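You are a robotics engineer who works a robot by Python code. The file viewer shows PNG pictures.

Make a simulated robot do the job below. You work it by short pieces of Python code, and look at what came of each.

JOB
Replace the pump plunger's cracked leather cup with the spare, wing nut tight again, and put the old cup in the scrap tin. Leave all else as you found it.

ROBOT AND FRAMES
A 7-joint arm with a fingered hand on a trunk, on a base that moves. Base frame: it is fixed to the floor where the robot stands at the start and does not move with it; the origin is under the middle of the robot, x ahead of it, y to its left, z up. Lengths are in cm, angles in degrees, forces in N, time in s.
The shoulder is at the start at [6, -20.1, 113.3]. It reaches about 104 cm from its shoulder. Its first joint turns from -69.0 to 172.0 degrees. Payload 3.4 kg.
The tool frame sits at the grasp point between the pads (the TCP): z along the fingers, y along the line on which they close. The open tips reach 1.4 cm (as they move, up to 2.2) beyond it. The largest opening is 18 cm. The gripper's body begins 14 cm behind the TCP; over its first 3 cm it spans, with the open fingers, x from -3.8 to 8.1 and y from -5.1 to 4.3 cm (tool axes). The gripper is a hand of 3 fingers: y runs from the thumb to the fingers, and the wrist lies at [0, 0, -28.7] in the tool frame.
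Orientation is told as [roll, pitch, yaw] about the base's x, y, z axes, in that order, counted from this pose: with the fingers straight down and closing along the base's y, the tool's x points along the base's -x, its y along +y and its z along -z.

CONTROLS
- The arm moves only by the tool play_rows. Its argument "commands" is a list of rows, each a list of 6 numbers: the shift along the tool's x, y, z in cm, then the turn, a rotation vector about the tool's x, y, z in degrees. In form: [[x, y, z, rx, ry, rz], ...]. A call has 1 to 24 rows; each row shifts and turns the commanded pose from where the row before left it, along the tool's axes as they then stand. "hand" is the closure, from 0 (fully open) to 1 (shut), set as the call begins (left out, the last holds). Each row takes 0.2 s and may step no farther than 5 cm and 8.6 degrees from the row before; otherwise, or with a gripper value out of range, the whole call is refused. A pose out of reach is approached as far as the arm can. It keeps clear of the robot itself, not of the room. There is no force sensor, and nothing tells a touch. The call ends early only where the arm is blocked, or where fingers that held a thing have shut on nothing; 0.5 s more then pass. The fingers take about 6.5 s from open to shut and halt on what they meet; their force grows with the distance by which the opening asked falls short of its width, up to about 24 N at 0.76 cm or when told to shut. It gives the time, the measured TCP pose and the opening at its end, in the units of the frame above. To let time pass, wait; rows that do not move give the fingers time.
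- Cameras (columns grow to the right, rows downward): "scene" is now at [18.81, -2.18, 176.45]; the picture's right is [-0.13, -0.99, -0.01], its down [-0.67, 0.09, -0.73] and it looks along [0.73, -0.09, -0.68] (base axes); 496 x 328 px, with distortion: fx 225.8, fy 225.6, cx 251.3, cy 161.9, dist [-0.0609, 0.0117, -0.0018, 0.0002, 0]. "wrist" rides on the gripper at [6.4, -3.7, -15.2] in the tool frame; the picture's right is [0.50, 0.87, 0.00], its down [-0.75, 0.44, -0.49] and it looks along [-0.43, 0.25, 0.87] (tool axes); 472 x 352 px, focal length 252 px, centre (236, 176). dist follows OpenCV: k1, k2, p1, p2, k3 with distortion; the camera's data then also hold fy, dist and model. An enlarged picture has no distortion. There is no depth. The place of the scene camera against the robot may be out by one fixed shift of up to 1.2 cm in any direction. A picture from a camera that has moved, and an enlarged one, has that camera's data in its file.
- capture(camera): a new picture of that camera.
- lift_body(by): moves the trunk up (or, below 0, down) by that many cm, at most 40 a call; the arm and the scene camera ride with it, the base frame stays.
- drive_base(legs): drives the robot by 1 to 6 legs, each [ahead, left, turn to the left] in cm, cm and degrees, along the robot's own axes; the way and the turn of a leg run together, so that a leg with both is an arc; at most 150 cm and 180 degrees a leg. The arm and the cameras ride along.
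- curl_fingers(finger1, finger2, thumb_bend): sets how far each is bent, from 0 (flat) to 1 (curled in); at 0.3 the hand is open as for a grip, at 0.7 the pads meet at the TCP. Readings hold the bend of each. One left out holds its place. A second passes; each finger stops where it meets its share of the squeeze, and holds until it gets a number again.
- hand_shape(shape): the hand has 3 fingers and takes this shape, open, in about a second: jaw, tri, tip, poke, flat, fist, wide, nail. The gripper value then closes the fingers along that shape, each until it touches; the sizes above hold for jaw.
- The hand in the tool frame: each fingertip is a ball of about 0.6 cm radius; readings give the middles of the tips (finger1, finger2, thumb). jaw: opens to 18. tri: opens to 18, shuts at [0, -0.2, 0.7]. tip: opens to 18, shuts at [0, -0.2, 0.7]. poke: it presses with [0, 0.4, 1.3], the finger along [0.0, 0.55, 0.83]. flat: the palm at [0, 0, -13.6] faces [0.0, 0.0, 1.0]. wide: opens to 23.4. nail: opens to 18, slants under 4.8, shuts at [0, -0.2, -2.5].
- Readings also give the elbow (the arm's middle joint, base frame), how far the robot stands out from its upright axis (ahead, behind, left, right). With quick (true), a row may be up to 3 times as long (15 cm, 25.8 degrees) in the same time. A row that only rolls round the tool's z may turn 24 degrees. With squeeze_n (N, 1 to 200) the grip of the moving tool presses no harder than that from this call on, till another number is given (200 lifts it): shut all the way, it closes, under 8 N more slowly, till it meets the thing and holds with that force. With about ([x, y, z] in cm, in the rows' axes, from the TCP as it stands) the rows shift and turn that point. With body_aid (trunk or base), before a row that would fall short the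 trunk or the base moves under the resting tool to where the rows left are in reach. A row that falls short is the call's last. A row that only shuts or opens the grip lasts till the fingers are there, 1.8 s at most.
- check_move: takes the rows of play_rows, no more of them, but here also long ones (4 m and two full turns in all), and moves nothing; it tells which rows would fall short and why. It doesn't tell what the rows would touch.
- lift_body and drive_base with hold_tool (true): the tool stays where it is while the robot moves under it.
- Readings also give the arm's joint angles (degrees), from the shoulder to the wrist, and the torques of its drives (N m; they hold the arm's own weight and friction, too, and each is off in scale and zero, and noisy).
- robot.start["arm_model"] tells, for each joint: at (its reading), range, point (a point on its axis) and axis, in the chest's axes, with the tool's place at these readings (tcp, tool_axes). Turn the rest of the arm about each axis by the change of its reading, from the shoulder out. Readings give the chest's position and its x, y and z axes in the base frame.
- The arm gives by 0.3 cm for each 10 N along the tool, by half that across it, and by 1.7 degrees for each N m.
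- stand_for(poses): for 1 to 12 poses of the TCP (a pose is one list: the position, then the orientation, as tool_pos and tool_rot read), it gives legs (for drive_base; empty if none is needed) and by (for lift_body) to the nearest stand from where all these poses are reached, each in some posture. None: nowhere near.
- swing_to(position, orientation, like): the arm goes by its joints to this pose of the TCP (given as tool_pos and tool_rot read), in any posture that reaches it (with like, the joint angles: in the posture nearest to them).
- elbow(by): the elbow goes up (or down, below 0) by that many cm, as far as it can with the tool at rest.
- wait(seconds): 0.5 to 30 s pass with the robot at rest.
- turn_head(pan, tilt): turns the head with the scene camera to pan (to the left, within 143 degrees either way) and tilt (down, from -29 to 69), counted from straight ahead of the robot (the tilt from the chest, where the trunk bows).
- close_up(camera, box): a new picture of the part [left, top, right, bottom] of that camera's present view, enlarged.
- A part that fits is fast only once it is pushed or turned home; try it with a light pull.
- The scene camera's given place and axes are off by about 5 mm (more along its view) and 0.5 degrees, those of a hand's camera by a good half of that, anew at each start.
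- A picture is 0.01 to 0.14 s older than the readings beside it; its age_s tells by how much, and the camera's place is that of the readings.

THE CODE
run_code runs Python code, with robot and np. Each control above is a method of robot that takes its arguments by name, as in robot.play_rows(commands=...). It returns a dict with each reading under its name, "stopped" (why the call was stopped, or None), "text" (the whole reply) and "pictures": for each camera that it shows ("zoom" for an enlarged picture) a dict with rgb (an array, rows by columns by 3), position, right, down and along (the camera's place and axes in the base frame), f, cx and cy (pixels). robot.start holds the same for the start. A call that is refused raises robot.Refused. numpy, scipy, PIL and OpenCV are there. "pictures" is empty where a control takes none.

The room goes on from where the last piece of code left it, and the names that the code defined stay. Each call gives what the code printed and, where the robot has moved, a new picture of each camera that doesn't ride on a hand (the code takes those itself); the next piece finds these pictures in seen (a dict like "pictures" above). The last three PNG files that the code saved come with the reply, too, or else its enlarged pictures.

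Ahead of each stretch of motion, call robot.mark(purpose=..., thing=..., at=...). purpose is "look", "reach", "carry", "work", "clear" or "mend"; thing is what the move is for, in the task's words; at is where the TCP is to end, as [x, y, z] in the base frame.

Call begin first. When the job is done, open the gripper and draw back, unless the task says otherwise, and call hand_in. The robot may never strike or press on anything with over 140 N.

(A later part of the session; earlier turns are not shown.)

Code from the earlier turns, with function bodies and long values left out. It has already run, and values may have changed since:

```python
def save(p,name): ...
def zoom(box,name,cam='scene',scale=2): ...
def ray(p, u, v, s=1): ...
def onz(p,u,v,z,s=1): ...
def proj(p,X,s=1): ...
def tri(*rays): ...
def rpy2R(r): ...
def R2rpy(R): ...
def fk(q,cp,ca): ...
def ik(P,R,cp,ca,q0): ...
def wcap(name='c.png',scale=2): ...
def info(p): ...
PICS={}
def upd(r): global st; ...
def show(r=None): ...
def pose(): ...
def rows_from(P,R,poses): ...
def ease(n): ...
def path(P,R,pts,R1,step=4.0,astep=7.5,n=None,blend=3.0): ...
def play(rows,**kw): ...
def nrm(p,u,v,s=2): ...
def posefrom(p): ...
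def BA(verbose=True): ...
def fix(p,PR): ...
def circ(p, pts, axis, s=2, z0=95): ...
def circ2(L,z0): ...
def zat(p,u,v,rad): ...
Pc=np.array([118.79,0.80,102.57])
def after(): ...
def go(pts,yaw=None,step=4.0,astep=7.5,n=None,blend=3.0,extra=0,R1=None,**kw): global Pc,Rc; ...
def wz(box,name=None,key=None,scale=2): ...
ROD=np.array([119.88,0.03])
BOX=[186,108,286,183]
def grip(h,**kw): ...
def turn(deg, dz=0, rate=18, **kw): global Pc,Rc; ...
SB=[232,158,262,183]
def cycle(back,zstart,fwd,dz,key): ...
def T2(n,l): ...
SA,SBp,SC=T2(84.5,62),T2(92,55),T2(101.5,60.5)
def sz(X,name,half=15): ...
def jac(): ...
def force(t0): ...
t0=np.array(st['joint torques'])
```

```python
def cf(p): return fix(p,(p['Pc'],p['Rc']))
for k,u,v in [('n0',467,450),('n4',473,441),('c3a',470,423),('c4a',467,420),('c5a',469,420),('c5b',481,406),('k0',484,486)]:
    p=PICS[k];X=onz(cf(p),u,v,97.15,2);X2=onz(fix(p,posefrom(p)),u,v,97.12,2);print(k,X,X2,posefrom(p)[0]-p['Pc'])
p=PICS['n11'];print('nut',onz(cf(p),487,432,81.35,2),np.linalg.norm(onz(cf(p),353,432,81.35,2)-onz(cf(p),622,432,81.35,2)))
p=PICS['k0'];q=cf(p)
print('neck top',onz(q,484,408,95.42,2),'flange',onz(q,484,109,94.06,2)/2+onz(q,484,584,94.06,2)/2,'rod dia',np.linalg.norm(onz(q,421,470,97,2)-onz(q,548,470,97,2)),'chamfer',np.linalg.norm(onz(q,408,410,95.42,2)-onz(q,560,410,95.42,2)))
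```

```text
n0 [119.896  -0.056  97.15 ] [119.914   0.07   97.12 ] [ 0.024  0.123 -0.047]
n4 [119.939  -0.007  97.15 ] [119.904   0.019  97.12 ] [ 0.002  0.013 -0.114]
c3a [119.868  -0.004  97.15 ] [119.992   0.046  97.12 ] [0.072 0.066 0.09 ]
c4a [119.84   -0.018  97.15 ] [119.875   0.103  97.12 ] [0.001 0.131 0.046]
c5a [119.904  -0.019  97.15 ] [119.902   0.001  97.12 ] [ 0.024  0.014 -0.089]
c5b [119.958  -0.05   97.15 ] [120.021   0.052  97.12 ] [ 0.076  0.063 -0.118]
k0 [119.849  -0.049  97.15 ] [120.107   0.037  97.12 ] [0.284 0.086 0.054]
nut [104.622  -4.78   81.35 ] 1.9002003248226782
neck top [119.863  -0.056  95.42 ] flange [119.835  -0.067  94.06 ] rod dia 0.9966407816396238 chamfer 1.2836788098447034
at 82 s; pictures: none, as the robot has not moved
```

```python
ROD=np.array([119.87,-0.04])
go([[*ROD,95.52]],step=1.6)
wz(BOX,'a.png','k1')
grip(1.0,squeeze_n=12)
wz(BOX,'b.png','k2')
robot.mark(purpose='carry',thing='steel collar of the plunger',at=[*SBp.round(1).tolist(),81.8])
go([[*ROD,100.5]],step=0.9)
wz(BOX,'c.png','k3')
```

```text
t 82.9 pos [119.92, -0.07, 95.49] rot [-0.2, 0.1, 158.4] open 4.13 stop None 
  tips [[2.35, 1.45, 0.79], [-2.31, 1.33, 0.69], [-0.02, -2.58, 0.64]] bend [0.61, 0.61, 0.61] 
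  q [89.6, 40.1, -84.0, 83.9, -92.8, 93.7, -63.7] tq [24.38, 1.33, 10.02, 0.16, 0.68, -0.2, -0.15] chest [85.43, 47.71, 123.46]
  cmd [119.87  -0.04  95.52] [  0.   0. 158.] read-cmd [ 0.05  -0.03  -0.03   0.149 -0.167  0.4  ]
t 84.4 pos [119.88, 0.04, 95.44] rot [-0.2, 0.1, 158.4] open 2.14 stop None 
  tips [[1.28, 0.77, 0.6], [-1.23, 0.8, 0.62], [-0.01, -1.51, 0.66]] bend [0.66, 0.66, 0.65] 
  q [89.6, 40.2, -84.0, 83.9, -92.8, 93.7, -63.7] tq [25.3, 0.71, 10.05, 0.32, 0.85, -0.12, -0.1] chest [85.44, 47.71, 123.46]
  cmd [119.87  -0.04  95.52] [  0.   0. 158.] read-cmd [ 0.01   0.08  -0.08   0.149 -0.167  0.4  ]
t 86.6 pos [120.19, 0.0, 100.64] rot [-0.2, 0.2, 158.4] open 2.16 stop None 
  tips [[1.28, 0.77, 0.6], [-1.32, 0.68, 0.54], [0.01, -1.48, 0.59]] bend [0.66, 0.66, 0.65] 
  q [93.4, 39.6, -82.3, 83.1, -90.5, 98.2, -63.7] tq [25.49, 0.35, 10.72, -0.71, 0.87, -0.01, -0.11] chest [85.44, 47.7, 123.46]
  cmd [119.87  -0.04 100.5 ] [  0.   0. 158.] read-cmd [ 0.32   0.04   0.14   0.111 -0.26   0.4  ]
at 87 s; pictures: scene, a.png, b.png, c.png
```

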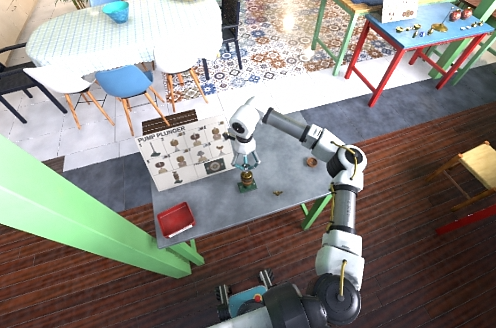

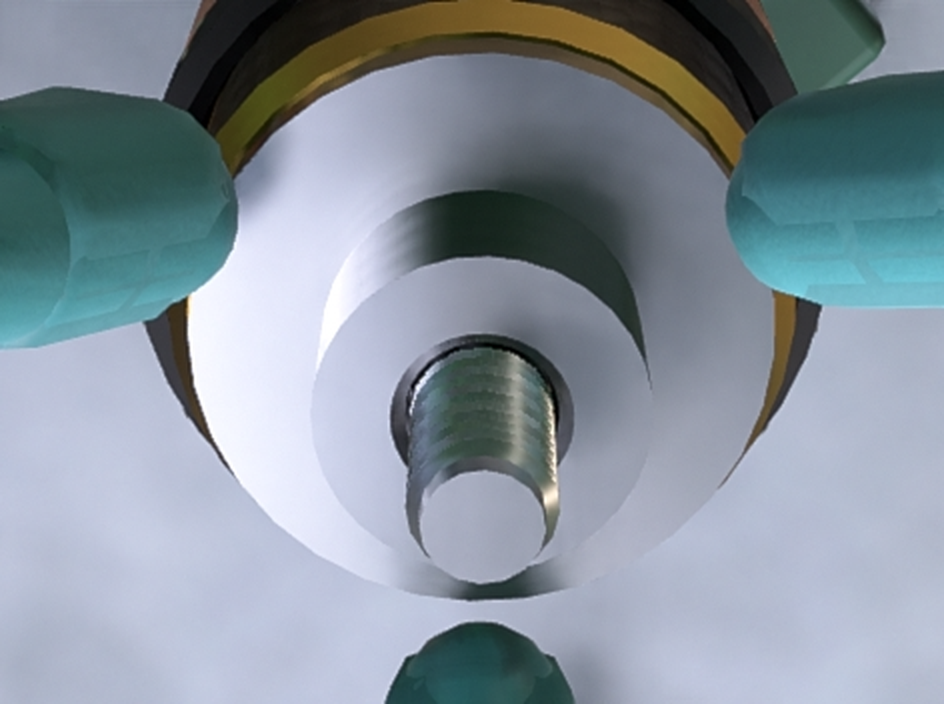

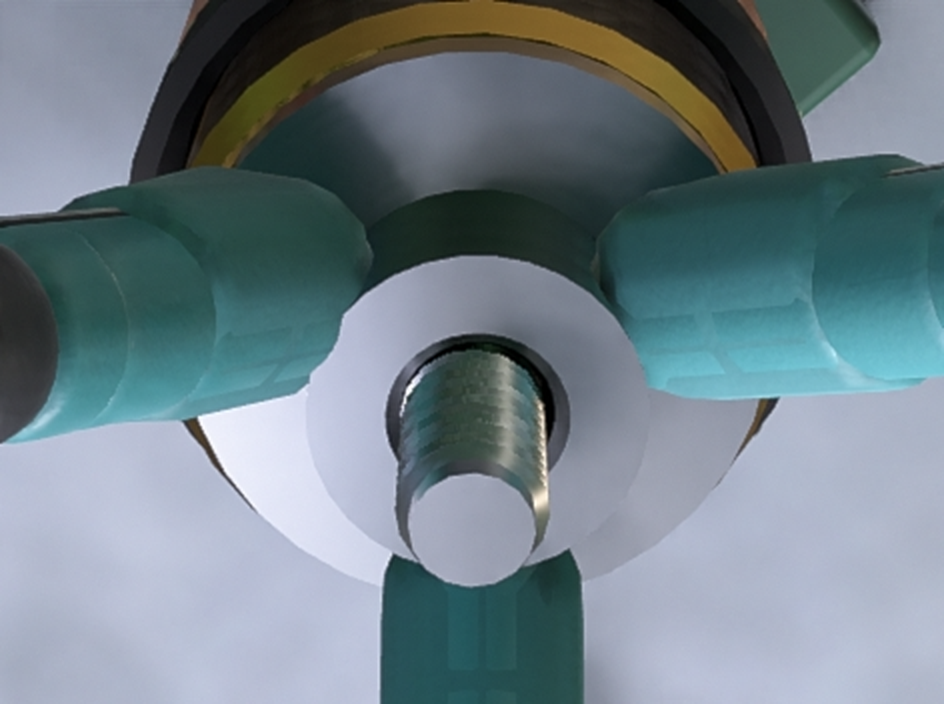

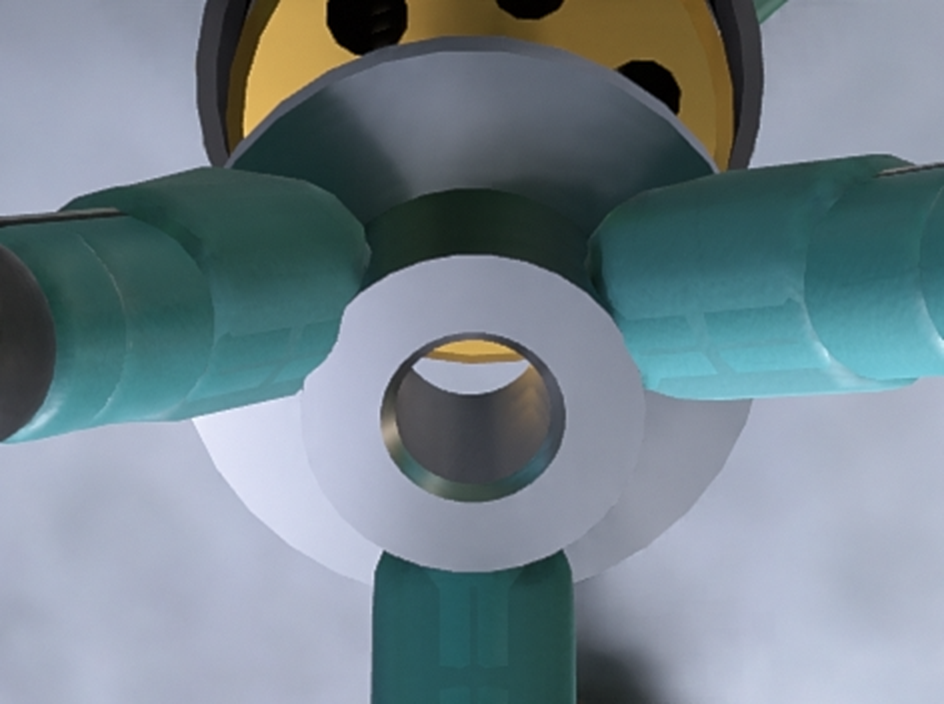

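```python
go([[*SBp,100.5],[*SBp,82.4]],step=3.2,blend=7)
t0=np.array(st['joint torques'])
go([[*SBp,81.72]],n=3);print(force(t0))
wz(BOX,'a.png','k4');sk=sz(Pc,'b.png');s4=zoom(SB,'c.png')
```

```text
t 89.9 pos [106.41, -14.85, 82.34] rot [-0.2, 0.1, 158.4] open 2.12 stop None 
  tips [[1.33, 0.57, 0.66], [-1.31, 0.57, 0.56], [-0.04, -1.64, 0.73]] bend [0.67, 0.67, 0.65] 
  q [78.0, 58.5, -86.3, 79.2, -96.0, 80.0, -86.2] tq [20.69, 4.49, 9.89, 1.03, 0.73, -0.21, -0.09] chest [85.4, 47.56, 123.29]
  cmd [106.153 -14.839  82.4  ] [  0.   0. 158.] read-cmd [ 0.257 -0.011 -0.06   0.149 -0.167  0.4  ]
t 90.8 pos [106.39, -14.82, 81.75] rot [-0.2, 0.2, 158.4] open 2.15 stop None 
  tips [[1.33, 0.57, 0.66], [-1.31, 0.57, 0.56], [-0.04, -1.64, 0.73]] bend [0.67, 0.67, 0.65] 
  q [77.6, 58.4, -86.3, 79.0, -96.1, 79.5, -86.3] tq [20.33, 3.44, 9.4, 0.37, 0.78, -0.32, -0.06] chest [85.39, 47.58, 123.29]
  cmd [106.153 -14.839  81.72 ] [  0.   0. 158.] read-cmd [ 0.237  0.019  0.03   0.111 -0.26   0.4  ]
[-0.508 -0.013  1.29 ]
at 91 s; pictures: scene, a.png, b.png, c.png
```

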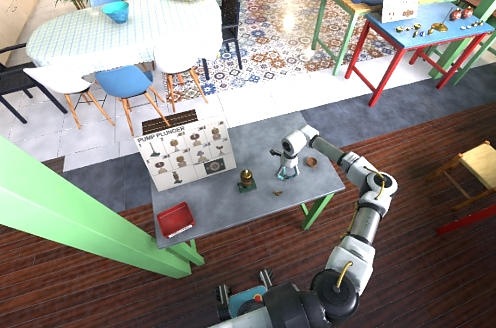

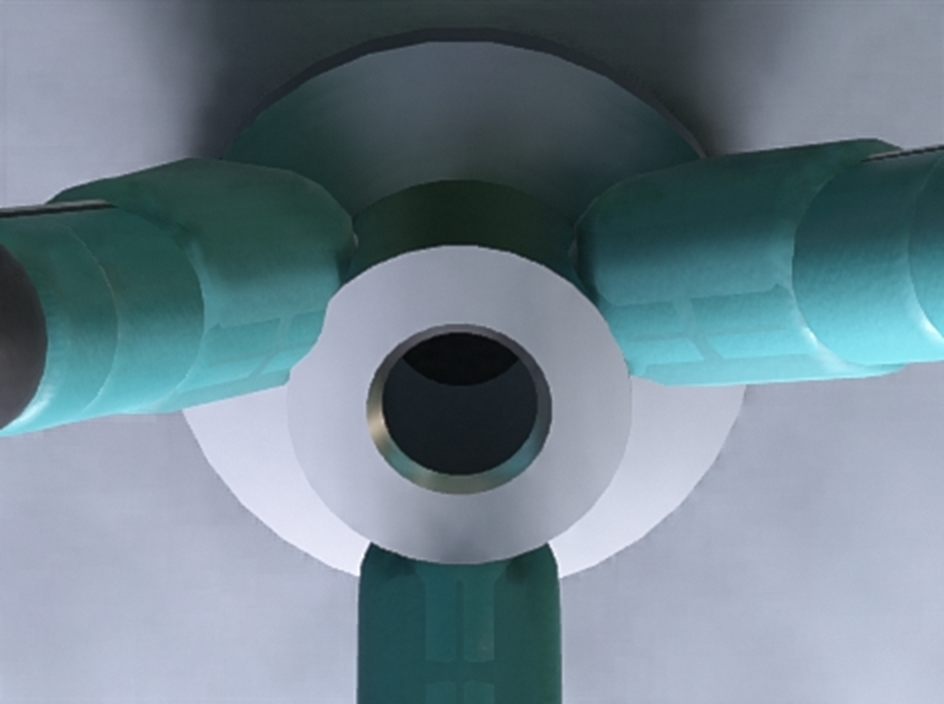

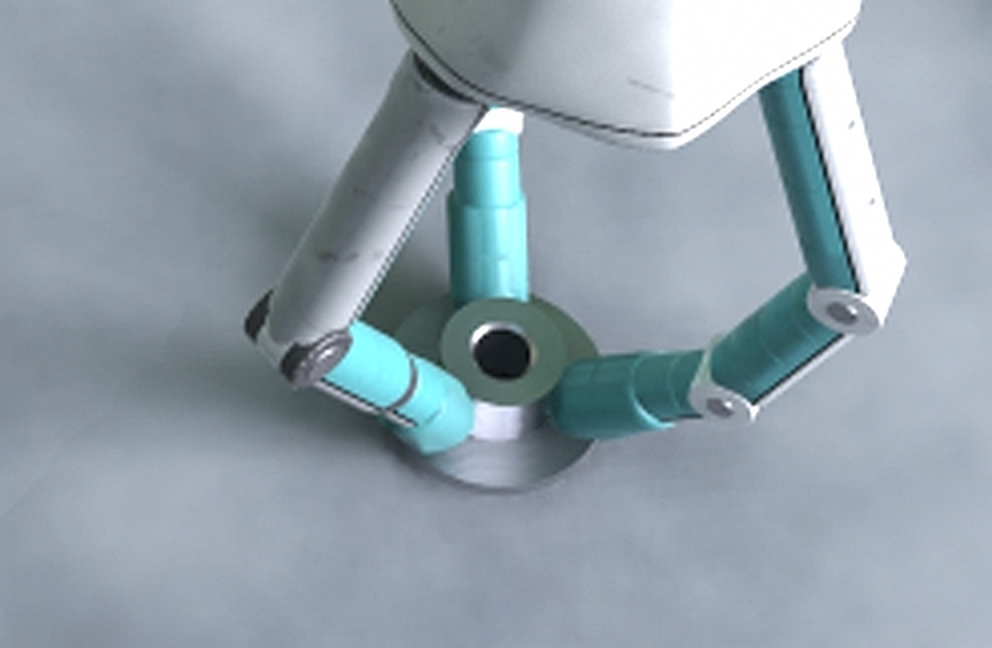

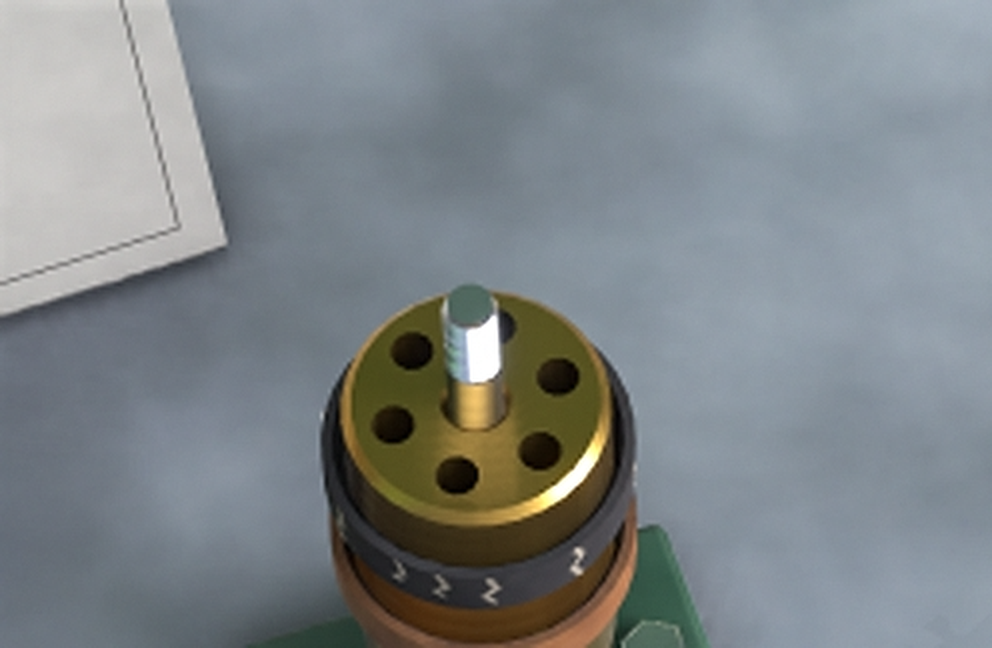

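```python
robot.mark(purpose='clear',thing='steel collar of the plunger',at=[*SBp.round(1).tolist(),81.7])
grip(0.79)
wz(BOX,'a.png','k5')
robot.mark(purpose='reach',thing='top brass spacer of the plunger',at=[119.9,0,93.7])
go([[*SBp,101],[*ROD,101],[*ROD,96.5]],step=3.3,blend=6,hand=0.63)
BOX2=[171,88,301,185]
wz(BOX2,'b.png','b0');zoom(SB,'c.png')
```

```text
t 92.3 pos [106.37, -14.93, 81.67] rot [-0.2, 0.1, 158.4] open 3.79 stop None 
  tips [[2.18, 1.26, 0.71], [-2.28, 1.35, 0.71], [0.01, -2.57, 0.77]] bend [0.62, 0.61, 0.62] 
  q [77.4, 58.4, -86.4, 78.9, -96.2, 79.3, -86.4] tq [21.2, 4.9, 9.85, 1.08, 0.73, -0.12, -0.13] chest [85.39, 47.58, 123.29]
  cmd [106.153 -14.839  81.72 ] [  0.   0. 158.] read-cmd [ 0.217 -0.091 -0.05   0.149 -0.167  0.4  ]
t 95.7 pos [120.0, 0.09, 96.54] rot [-0.2, 0.1, 158.4] open 6.57 stop None 
  tips [[3.38, 2.09, 0.74], [-3.41, 2.0, 0.63], [-0.03, -3.97, 0.72]] bend [0.55, 0.55, 0.56] 
  q [89.9, 40.0, -83.1, 83.9, -92.6, 95.0, -63.6] tq [24.52, 1.44, 10.23, -0.03, 0.71, -0.19, -0.16] chest [85.53, 47.68, 123.59]
  cmd [119.87  -0.04  96.5 ] [  0.   0. 158.] read-cmd [ 0.13   0.13   0.04   0.149 -0.167  0.4  ]
at 96 s; pictures: scene, a.png, b.png, c.png
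```

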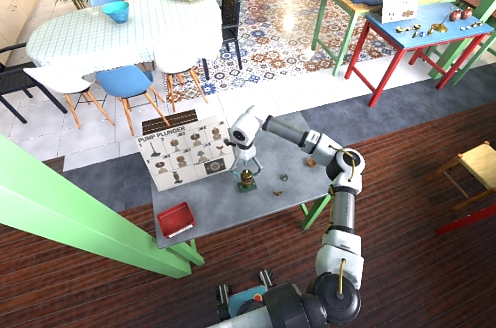

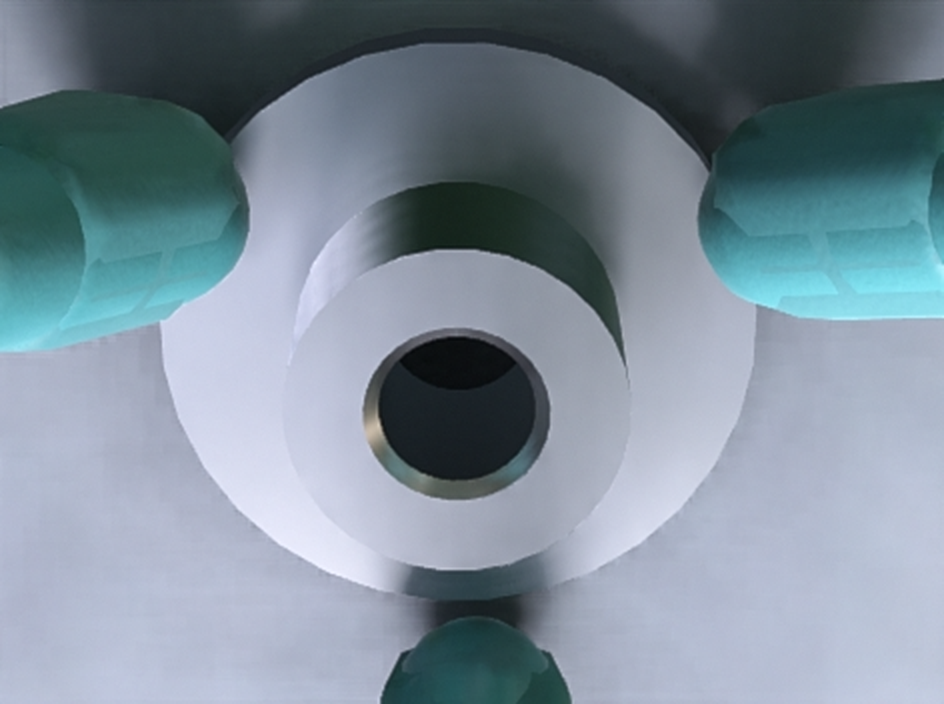

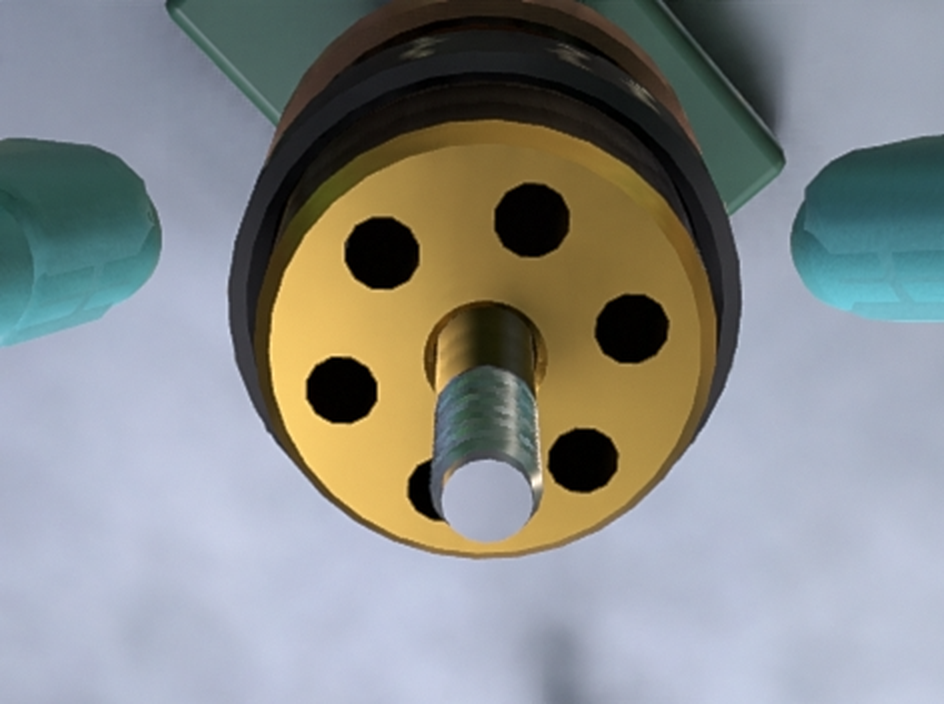

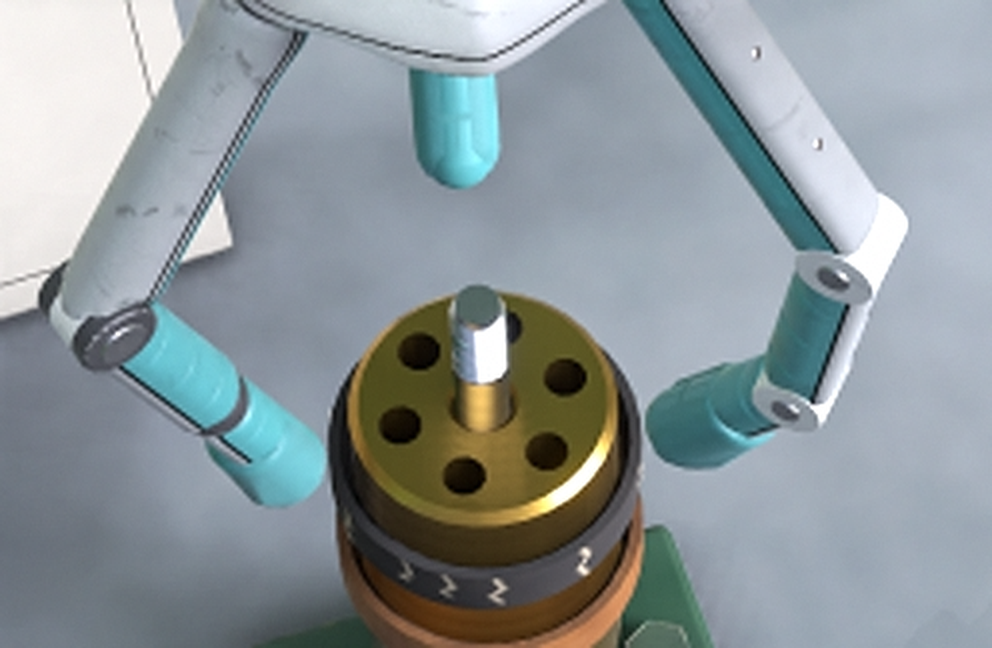

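```python
q=cf(PICS['b0']);X=onz(q,487,501,97.15,2);ax=X[:2];print('rod',X,onz(cf(PICS['k1']),483,526,97.15,2))
print('brass top',circ2([(q,[(382,253),(532,220),(632,328),(583,460),(342,390)])],93.7),circ2([(q,[(270,345),(701,345),(486,143),(486,552)])],93.7),'chamfer',circ2([(q,[(254,335),(718,335),(486,119),(486,558)])],93.5),'rim',circ2([(q,[(229,295),(742,295),(486,51)])],92.2))
print('collar',onz(cf(PICS['k5']),456,413,81.72,2))
ROD=np.array([119.87,-0.09])
go([[*ROD,93.68]],step=1.4)
wz(BOX2,'a.png','b1')
t0=np.array(st['joint torques'])
grip(1.0,squeeze_n=20);print(force(t0))
wz(BOX2,'b.png','b2');zoom(SB,'c.png')
```

```text
rod [119.928  -0.142  97.15 ] [119.916  -0.081  97.15 ]
brass top (array([93.713,  1.544]), np.float64(0.017)) (array([93.704,  2.236]), np.float64(0.013)) chamfer (array([93.492,  2.423]), np.float64(0.022)) rim (array([92.32 ,  2.826]), np.float64(0.022))
collar [106.234 -14.693  81.72 ]
t 96.8 pos [119.94, 0.02, 93.78] rot [-0.2, 0.1, 158.4] open 6.57 stop None 
  tips [[3.38, 2.09, 0.74], [-3.41, 2.0, 0.63], [-0.03, -3.97, 0.72]] bend [0.55, 0.55, 0.56] 
  q [87.7, 40.2, -83.8, 84.0, -94.1, 92.7, -63.8] tq [23.77, 1.79, 10.12, 0.55, 0.74, -0.25, -0.19] chest [85.51, 47.68, 123.59]
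  cmd [119.87  -0.09  93.68] [  0.   0. 158.] read-cmd [ 0.07   0.11   0.1    0.149 -0.167  0.4  ]
t 98.3 pos [120.08, 0.0, 93.68] rot [-0.2, 0.1, 158.4] open 4.32 stop None 
  tips [[2.23, 1.6, 0.68], [-2.47, 1.39, 0.59], [-0.04, -2.62, 0.56]] bend [0.61, 0.61, 0.6] 
  q [87.6, 40.1, -83.8, 83.9, -94.1, 92.6, -63.8] tq [25.53, 1.8, 10.33, -0.07, 0.38, -0.02, -0.06] chest [85.53, 47.7, 123.59]
  cmd [119.87  -0.09  93.68] [  0.   0. 158.] read-cmd [ 0.21   0.09   0.     0.149 -0.167  0.4  ]
[ 0.556  1.689 -1.934]
at 98 s; pictures: scene, a.png, b.png, c.png
```

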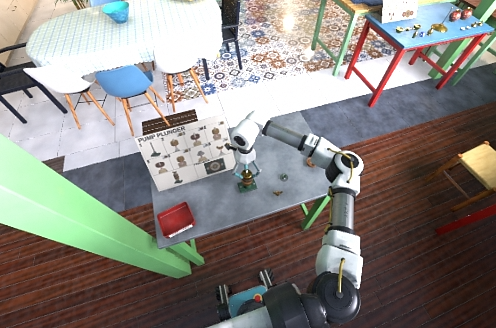

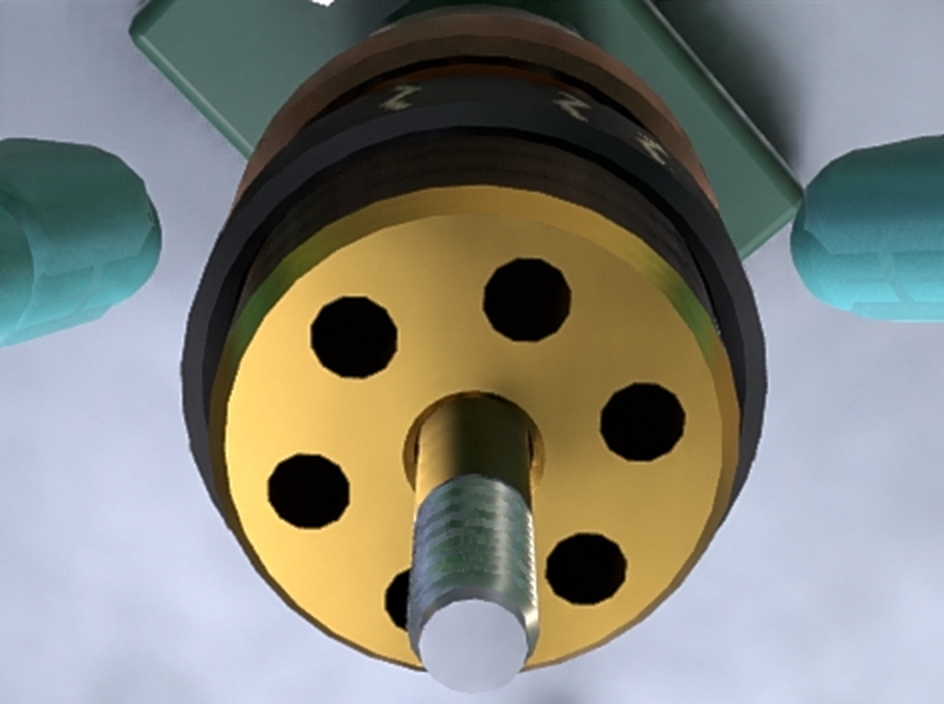

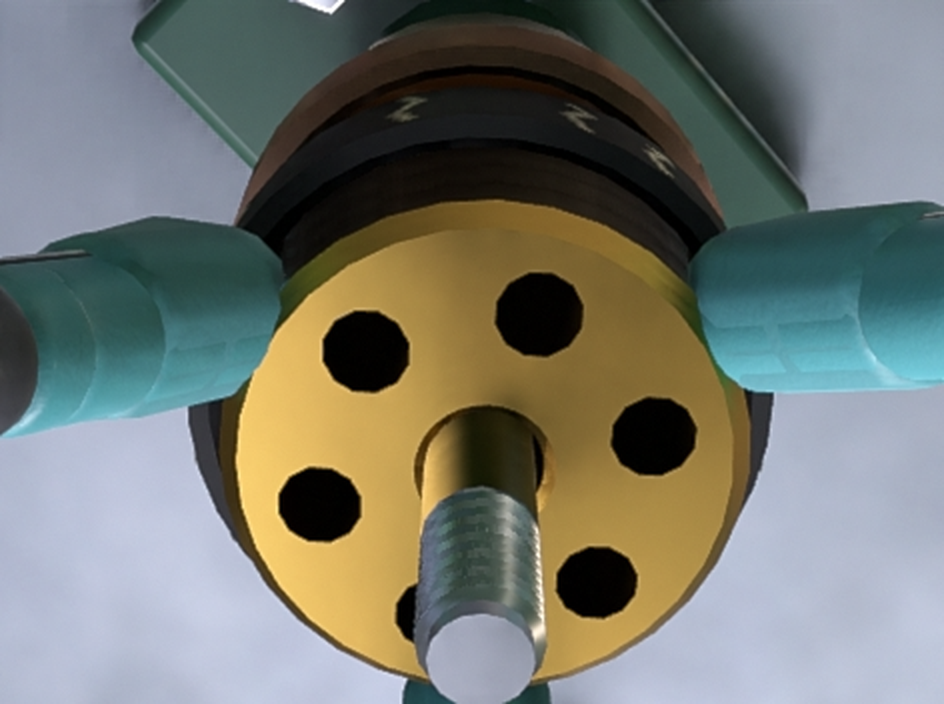

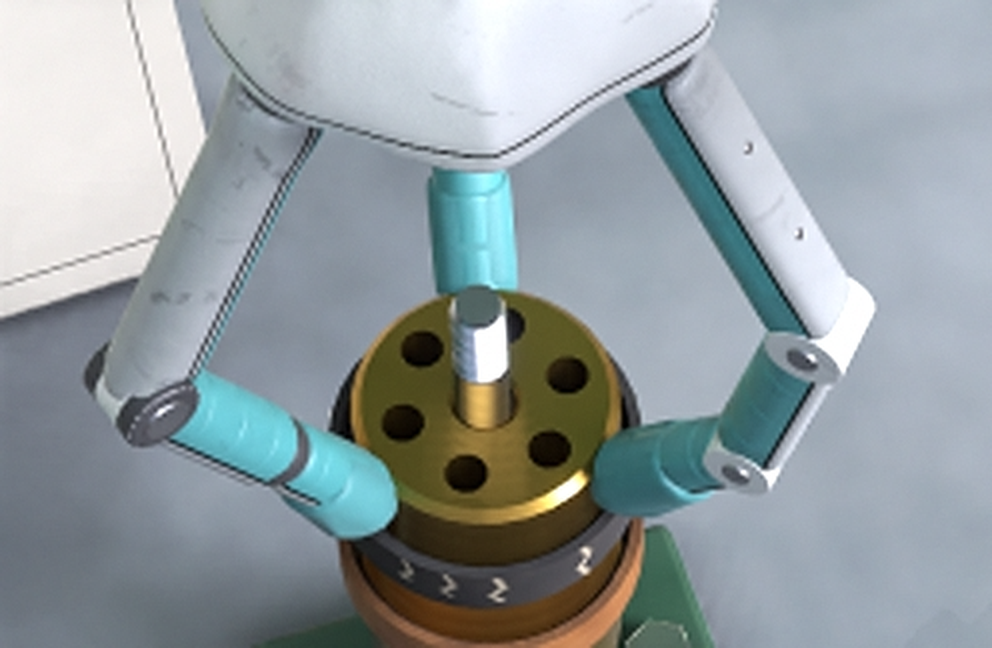

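```python
robot.mark(purpose='carry',thing='top brass spacer of the plunger',at=[*SC.round(1).tolist(),82.6])
go([[*ROD,101.6]],step=1.0);print(force(t0))
wz(BOX2,'a.png','b3');zoom([232,152,262,183],'b.png')
```

```text
t 100.9 pos [120.04, -0.03, 101.6] rot [-0.2, 0.2, 158.4] open 4.32 stop None 
  tips [[2.38, 1.43, 0.67], [-2.47, 1.39, 0.59], [-0.04, -2.62, 0.56]] bend [0.61, 0.61, 0.6] 
  q [94.9, 39.5, -82.8, 82.8, -89.4, 98.7, -63.7] tq [26.66, 0.16, 11.28, -0.42, 1.0, -0.09, -0.13] chest [85.47, 47.65, 123.36]
  cmd [119.87  -0.09 101.6 ] [  0.   0. 158.] read-cmd [ 0.17   0.06   0.     0.111 -0.26   0.4  ]
[ 0.321  0.29  -4.535]
at 101 s; pictures: scene, a.png, b.png
```

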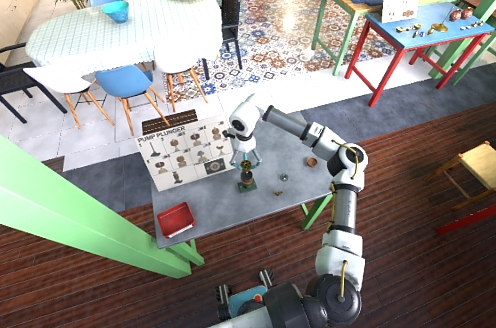

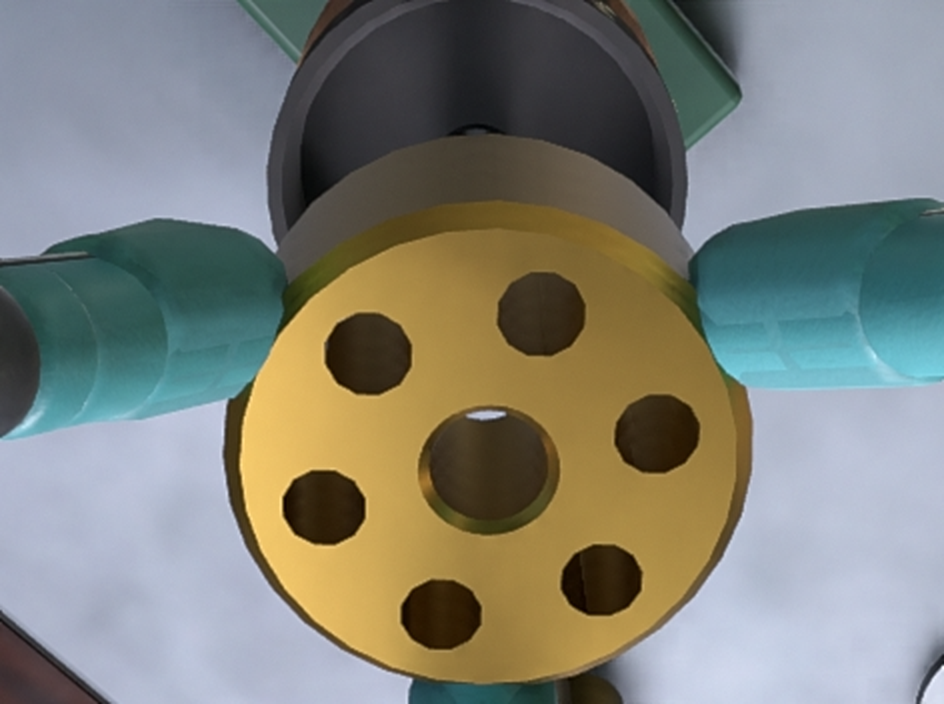

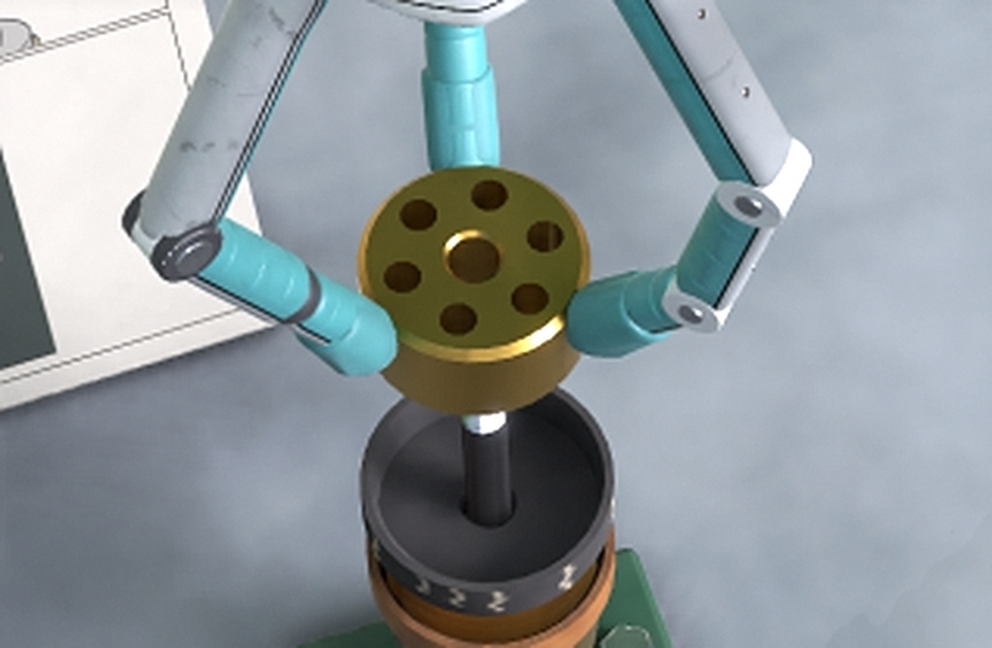

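```python
q=cf(PICS['b3']);zt=101.62;ax=onz(q,489,470,zt,2)[:2];print(ax,'side from',zat(q,489,201,2.423)-zt,'to',zat(q,489,133,2.423)-zt)
go([[*SC,101.6],[*SC,83.3]],step=3.0,blend=6)
t0=np.array(st['joint torques'])
wz(BOX2,'b.png','b4a')
go([[*SC,82.55]],n=3);print(force(t0))
wz(BOX2,'a.png','b4');sb=sz(Pc,'c.png')
```

```text
[119.943  -0.213] side from -0.13140112677214688 to -2.4152420199376934
t 104.1 pos [117.27, -16.43, 83.37] rot [-0.2, 0.1, 158.4] open 4.25 stop None 
  tips [[2.25, 1.51, 0.75], [-2.47, 1.39, 0.59], [0.01, -2.62, 0.7]] bend [0.61, 0.61, 0.61] 
  q [80.7, 42.0, -85.2, 58.8, -96.0, 82.6, -90.5] tq [27.01, 3.28, 9.8, 0.87, 0.89, -0.26, 0.01] chest [85.34, 47.58, 123.17]
  cmd [117.002 -16.511  83.3  ] [  0.   0. 158.] read-cmd [ 0.268  0.081  0.07   0.149 -0.167  0.4  ]
t 105.0 pos [117.13, -16.5, 82.64] rot [-0.2, 0.1, 158.4] open 4.3 stop None 
  tips [[2.3, 1.43, 0.66], [-2.29, 1.21, 0.57], [0.01, -2.62, 0.7]] bend [0.61, 0.61, 0.61] 
  q [80.1, 41.9, -85.2, 58.4, -96.1, 82.0, -90.7] tq [25.98, 3.14, 9.6, 0.68, 0.77, -0.27, -0.06] chest [85.32, 47.6, 123.17]
  cmd [117.002 -16.511  82.55 ] [  0.   0. 158.] read-cmd [ 0.128  0.011  0.09   0.149 -0.167  0.4  ]
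[-0.032  0.124  1.36 ]
at 105 s; pictures: scene, b.png, a.png, c.png
```

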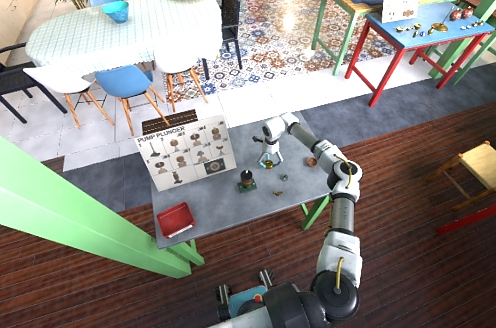

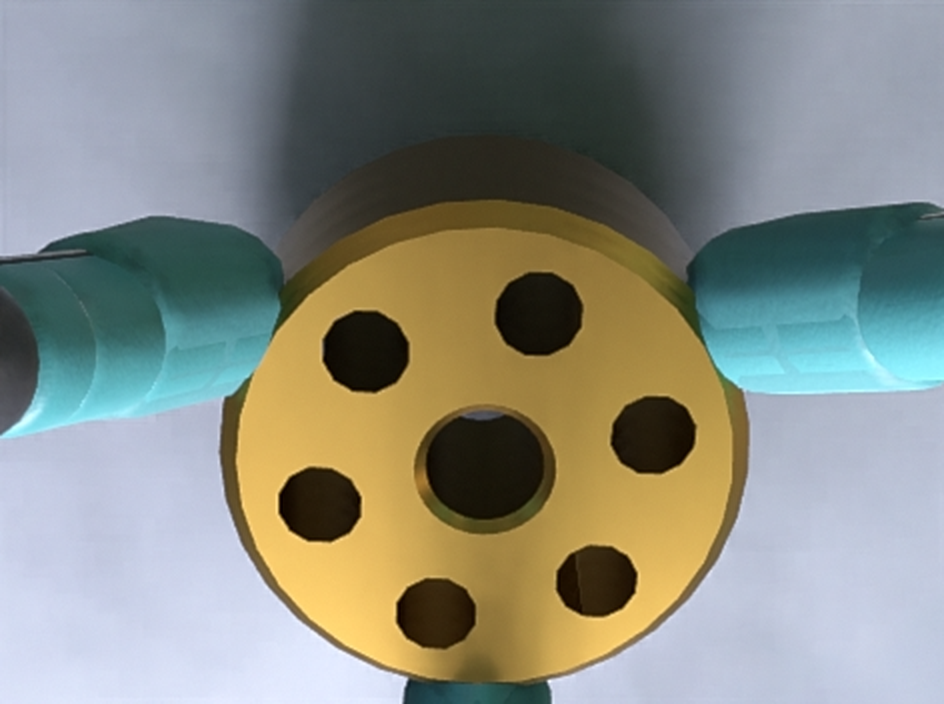

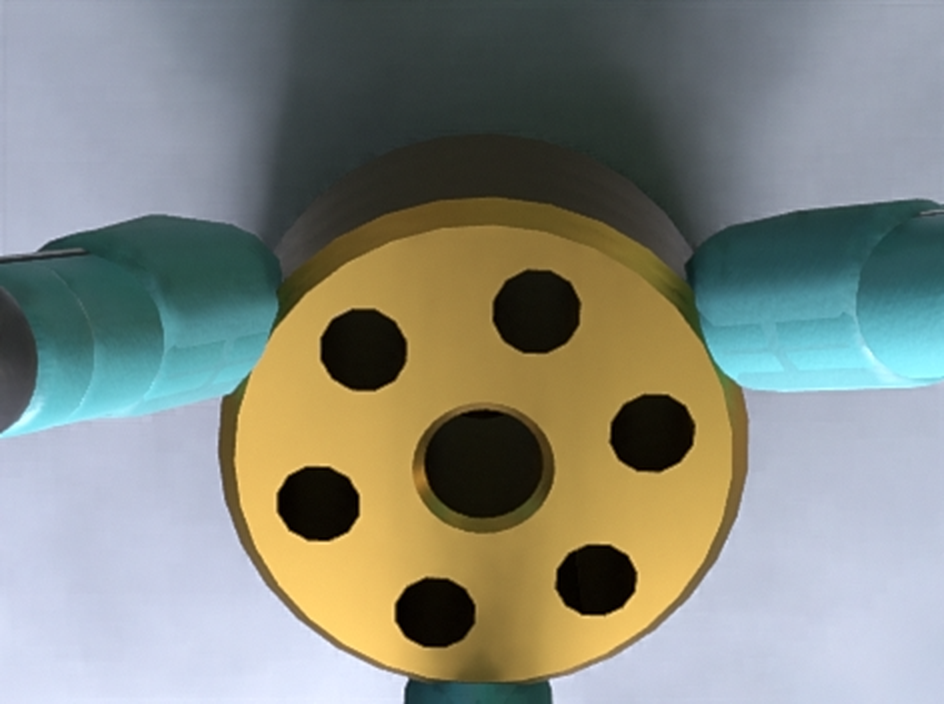

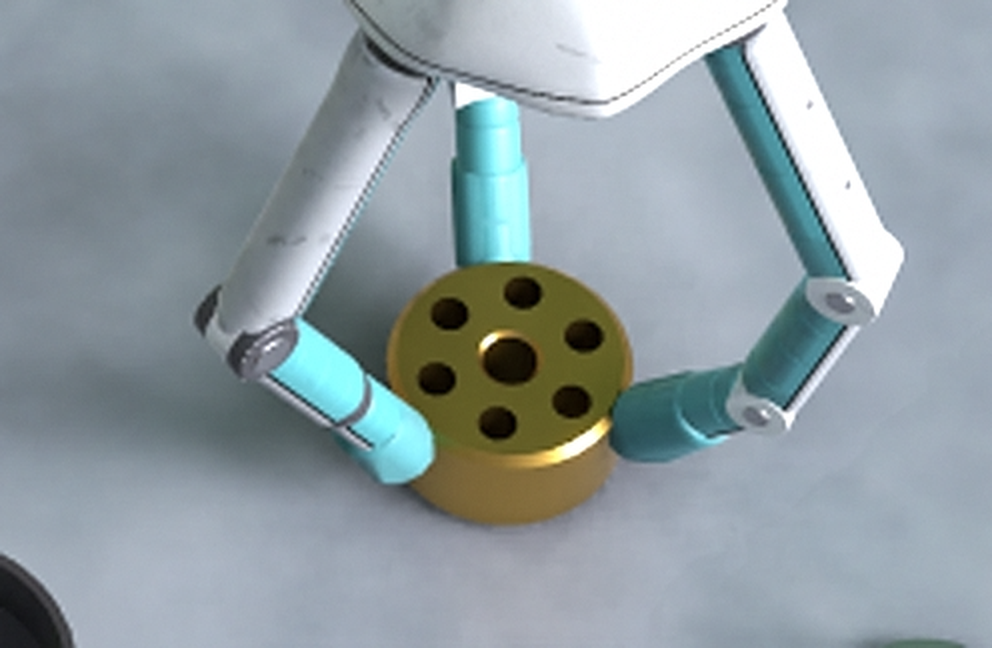

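```python
go([[*SC,82.43]],n=1);print(force(t0))
robot.mark(purpose='clear',thing='top brass spacer of the plunger',at=[*SC.round(1).tolist(),82.4])
grip(0.6)
wz(BOX2,'a.png','b5')
robot.mark(purpose='reach',thing='cracked leather cup',at=[119.9,-0.1,92.3])
go([[*SC,101],[*ROD,101],[*ROD,92.27]],step=3.0,blend=5)
wz([161,88,311,205],'b.png','u0');zoom(SB,'c.png')
```

```text
t 105.5 pos [117.16, -16.51, 82.61] rot [-0.1, 0.2, 158.3] open 4.3 stop None 
  tips [[2.3, 1.43, 0.66], [-2.28, 1.3, 0.69], [0.01, -2.62, 0.7]] bend [0.61, 0.61, 0.61] 
  q [80.1, 41.8, -85.2, 58.3, -96.2, 81.9, -90.7] tq [25.72, 2.18, 8.92, 0.43, 0.74, -0.4, -0.13] chest [85.44, 47.53, 123.36]
  cmd [117.002 -16.511  82.43 ] [  0.   0. 158.] read-cmd [ 0.158  0.001  0.18   0.018 -0.223  0.3  ]
[-0.576  0.18   2.739]
t 106.9 pos [117.1, -16.42, 82.5] rot [-0.2, 0.2, 158.4] open 7.23 stop None 
  tips [[3.6, 2.09, 0.76], [-3.59, 2.07, 0.71], [-0.02, -4.24, 0.64]] bend [0.54, 0.54, 0.54] 
  q [79.9, 41.6, -85.2, 58.0, -96.2, 81.8, -90.8] tq [25.73, 3.54, 8.51, 0.8, 0.79, -0.15, -0.16] chest [85.45, 47.54, 123.35]
  cmd [117.002 -16.511  82.43 ] [  0.   0. 158.] read-cmd [ 0.098  0.091  0.07   0.111 -0.26   0.4  ]
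t 110.8 pos [120.11, 0.07, 92.23] rot [-0.2, 0.2, 158.4] open 7.23 stop None 
  tips [[3.6, 2.09, 0.76], [-3.59, 2.07, 0.71], [-0.02, -4.24, 0.64]] bend [0.54, 0.54, 0.54] 
  q [86.7, 40.1, -84.4, 83.8, -94.8, 91.2, -63.8] tq [24.03, 1.7, 10.02, 0.31, 0.7, -0.22, -0.14] chest [85.44, 47.66, 123.44]
  cmd [119.87  -0.09  92.27] [  0.   0. 158.] read-cmd [ 0.24   0.16  -0.04   0.111 -0.26   0.4  ]
at 111 s; pictures: scene, a.png, b.png, c.png
```

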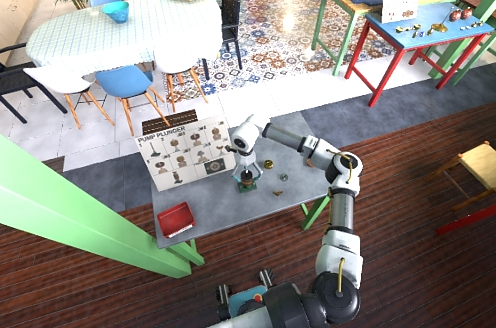

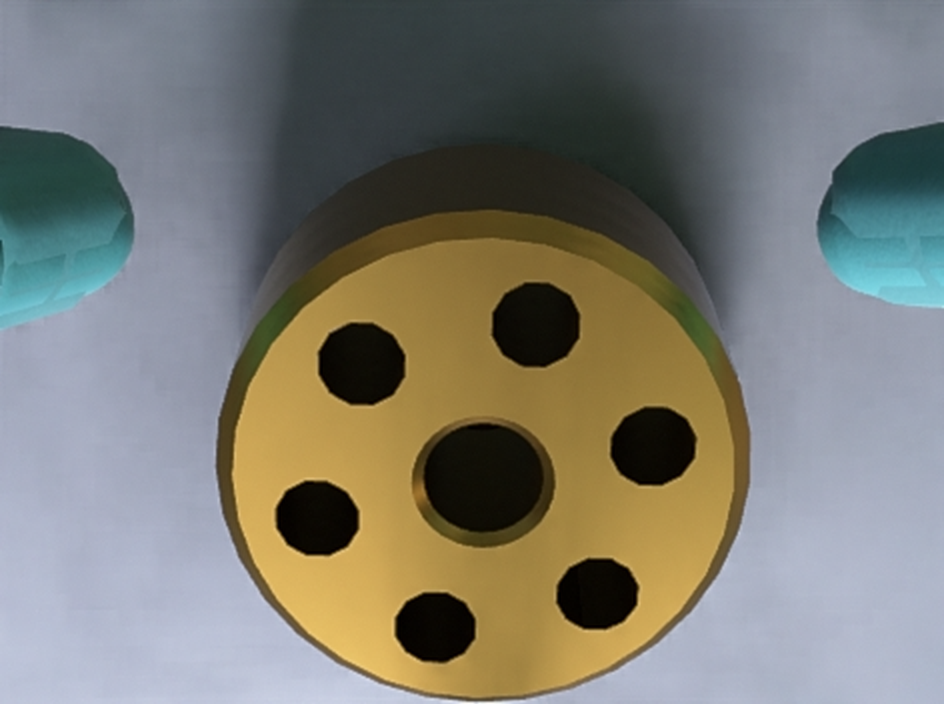

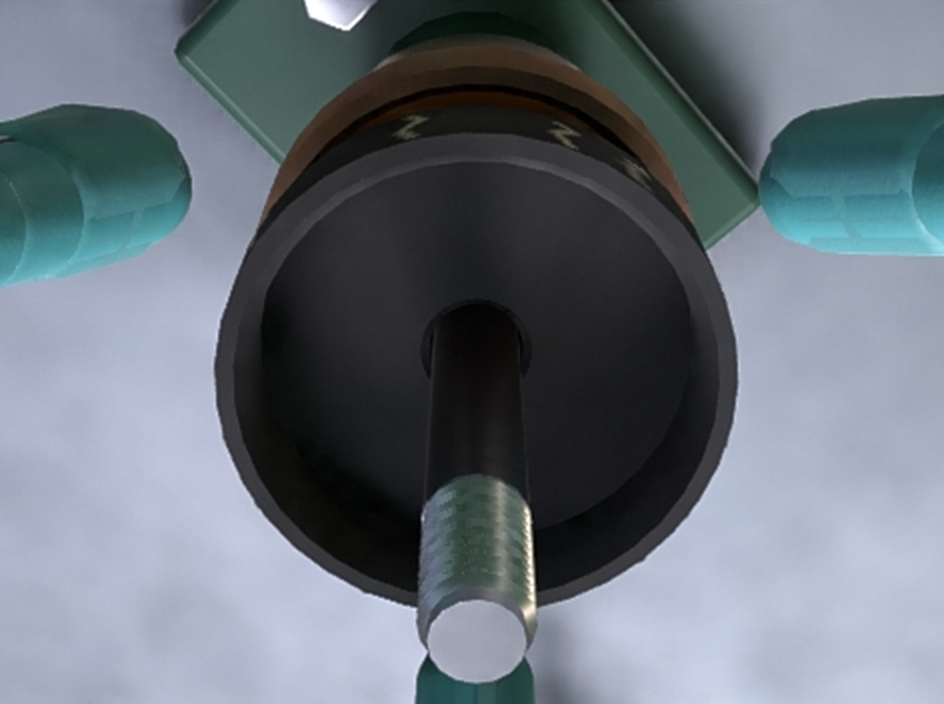

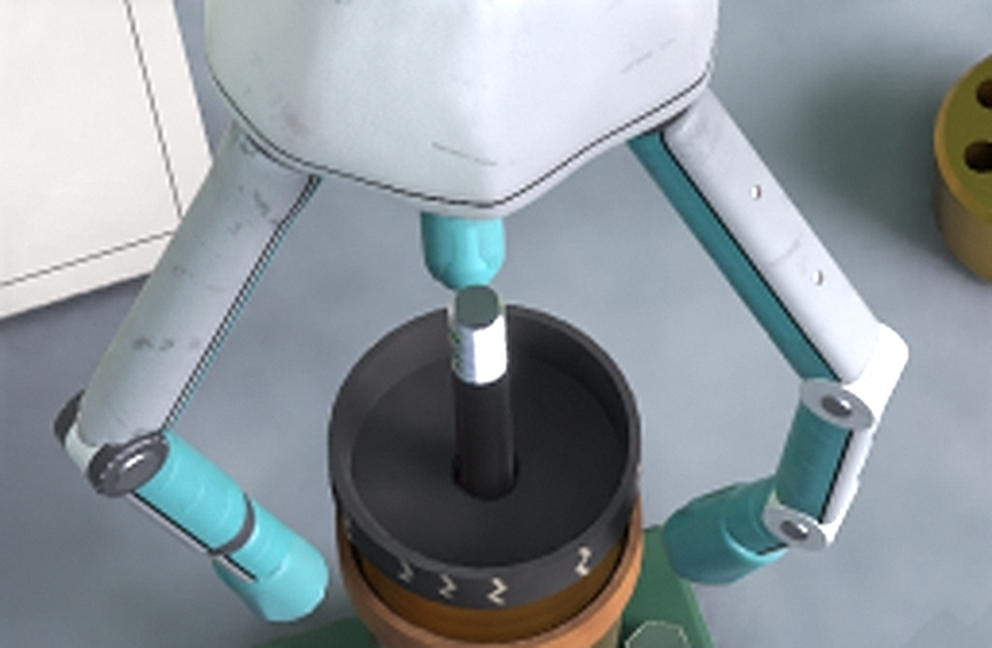

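```python
BOX3=[161,88,311,205]
q=cf(PICS['u0']);X=onz(q,476,642,97.15,2);ax=X[:2];print('rod',X,'rim',circ2([(q,[(215,370),(738,370),(476,132),(415,605),(540,605)])],92.2),'hole',circ2([(q,[(420,350),(532,350),(476,298)])],91))
t0=np.array(st['joint torques'])
grip(1.0,squeeze_n=10);print(force(t0))
wz(BOX3,None,'u1')
robot.mark(purpose='carry',thing='cracked leather cup',at=[135,33,82.5])
go([[*ROD,100.6]],step=1.2);print(force(t0))
wz(BOX3,'a.png','u2')
st1=zoom([140,185,215,250],'b.png');st2=zoom([232,145,325,205],'c.png')
```

```text
rod [119.873  -0.097  97.15 ] rim (array([92.236,  2.853]), np.float64(0.022)) hole (array([91.076,  0.651]), np.float64(0.019))
t 112.2 pos [120.1, 0.06, 92.22] rot [-0.2, 0.2, 158.4] open 5.42 stop None 
  tips [[2.8, 1.53, 0.72], [-2.82, 1.71, 0.69], [0.02, -3.17, 0.7]] bend [0.59, 0.58, 0.58] 
  q [86.6, 40.1, -84.4, 83.8, -94.8, 91.2, -63.8] tq [24.66, 1.42, 10.16, 0.39, 0.86, -0.12, -0.12] chest [85.44, 47.66, 123.44]
  cmd [119.87  -0.09  92.27] [  0.   0. 158.] read-cmd [ 0.23   0.15  -0.05   0.111 -0.26   0.4  ]
[ 0.352 -0.29  -1.022]
t 114.6 pos [119.95, -0.06, 100.57] rot [-0.2, 0.2, 158.4] open 5.42 stop None 
  tips [[2.8, 1.53, 0.72], [-2.82, 1.71, 0.69], [0.02, -3.17, 0.7]] bend [0.59, 0.58, 0.58] 
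  q [93.9, 39.7, -82.9, 83.1, -90.0, 98.0, -63.7] tq [25.0, 0.35, 10.43, -1.13, 0.87, -0.04, -0.11] chest [85.47, 47.6, 123.39]
  cmd [119.87  -0.09 100.6 ] [  0.   0. 158.] read-cmd [ 0.08   0.03  -0.03   0.111 -0.26   0.4  ]
[ 0.396  0.302 -2.056]
at 115 s; pictures: scene, a.png, b.png, c.png
```

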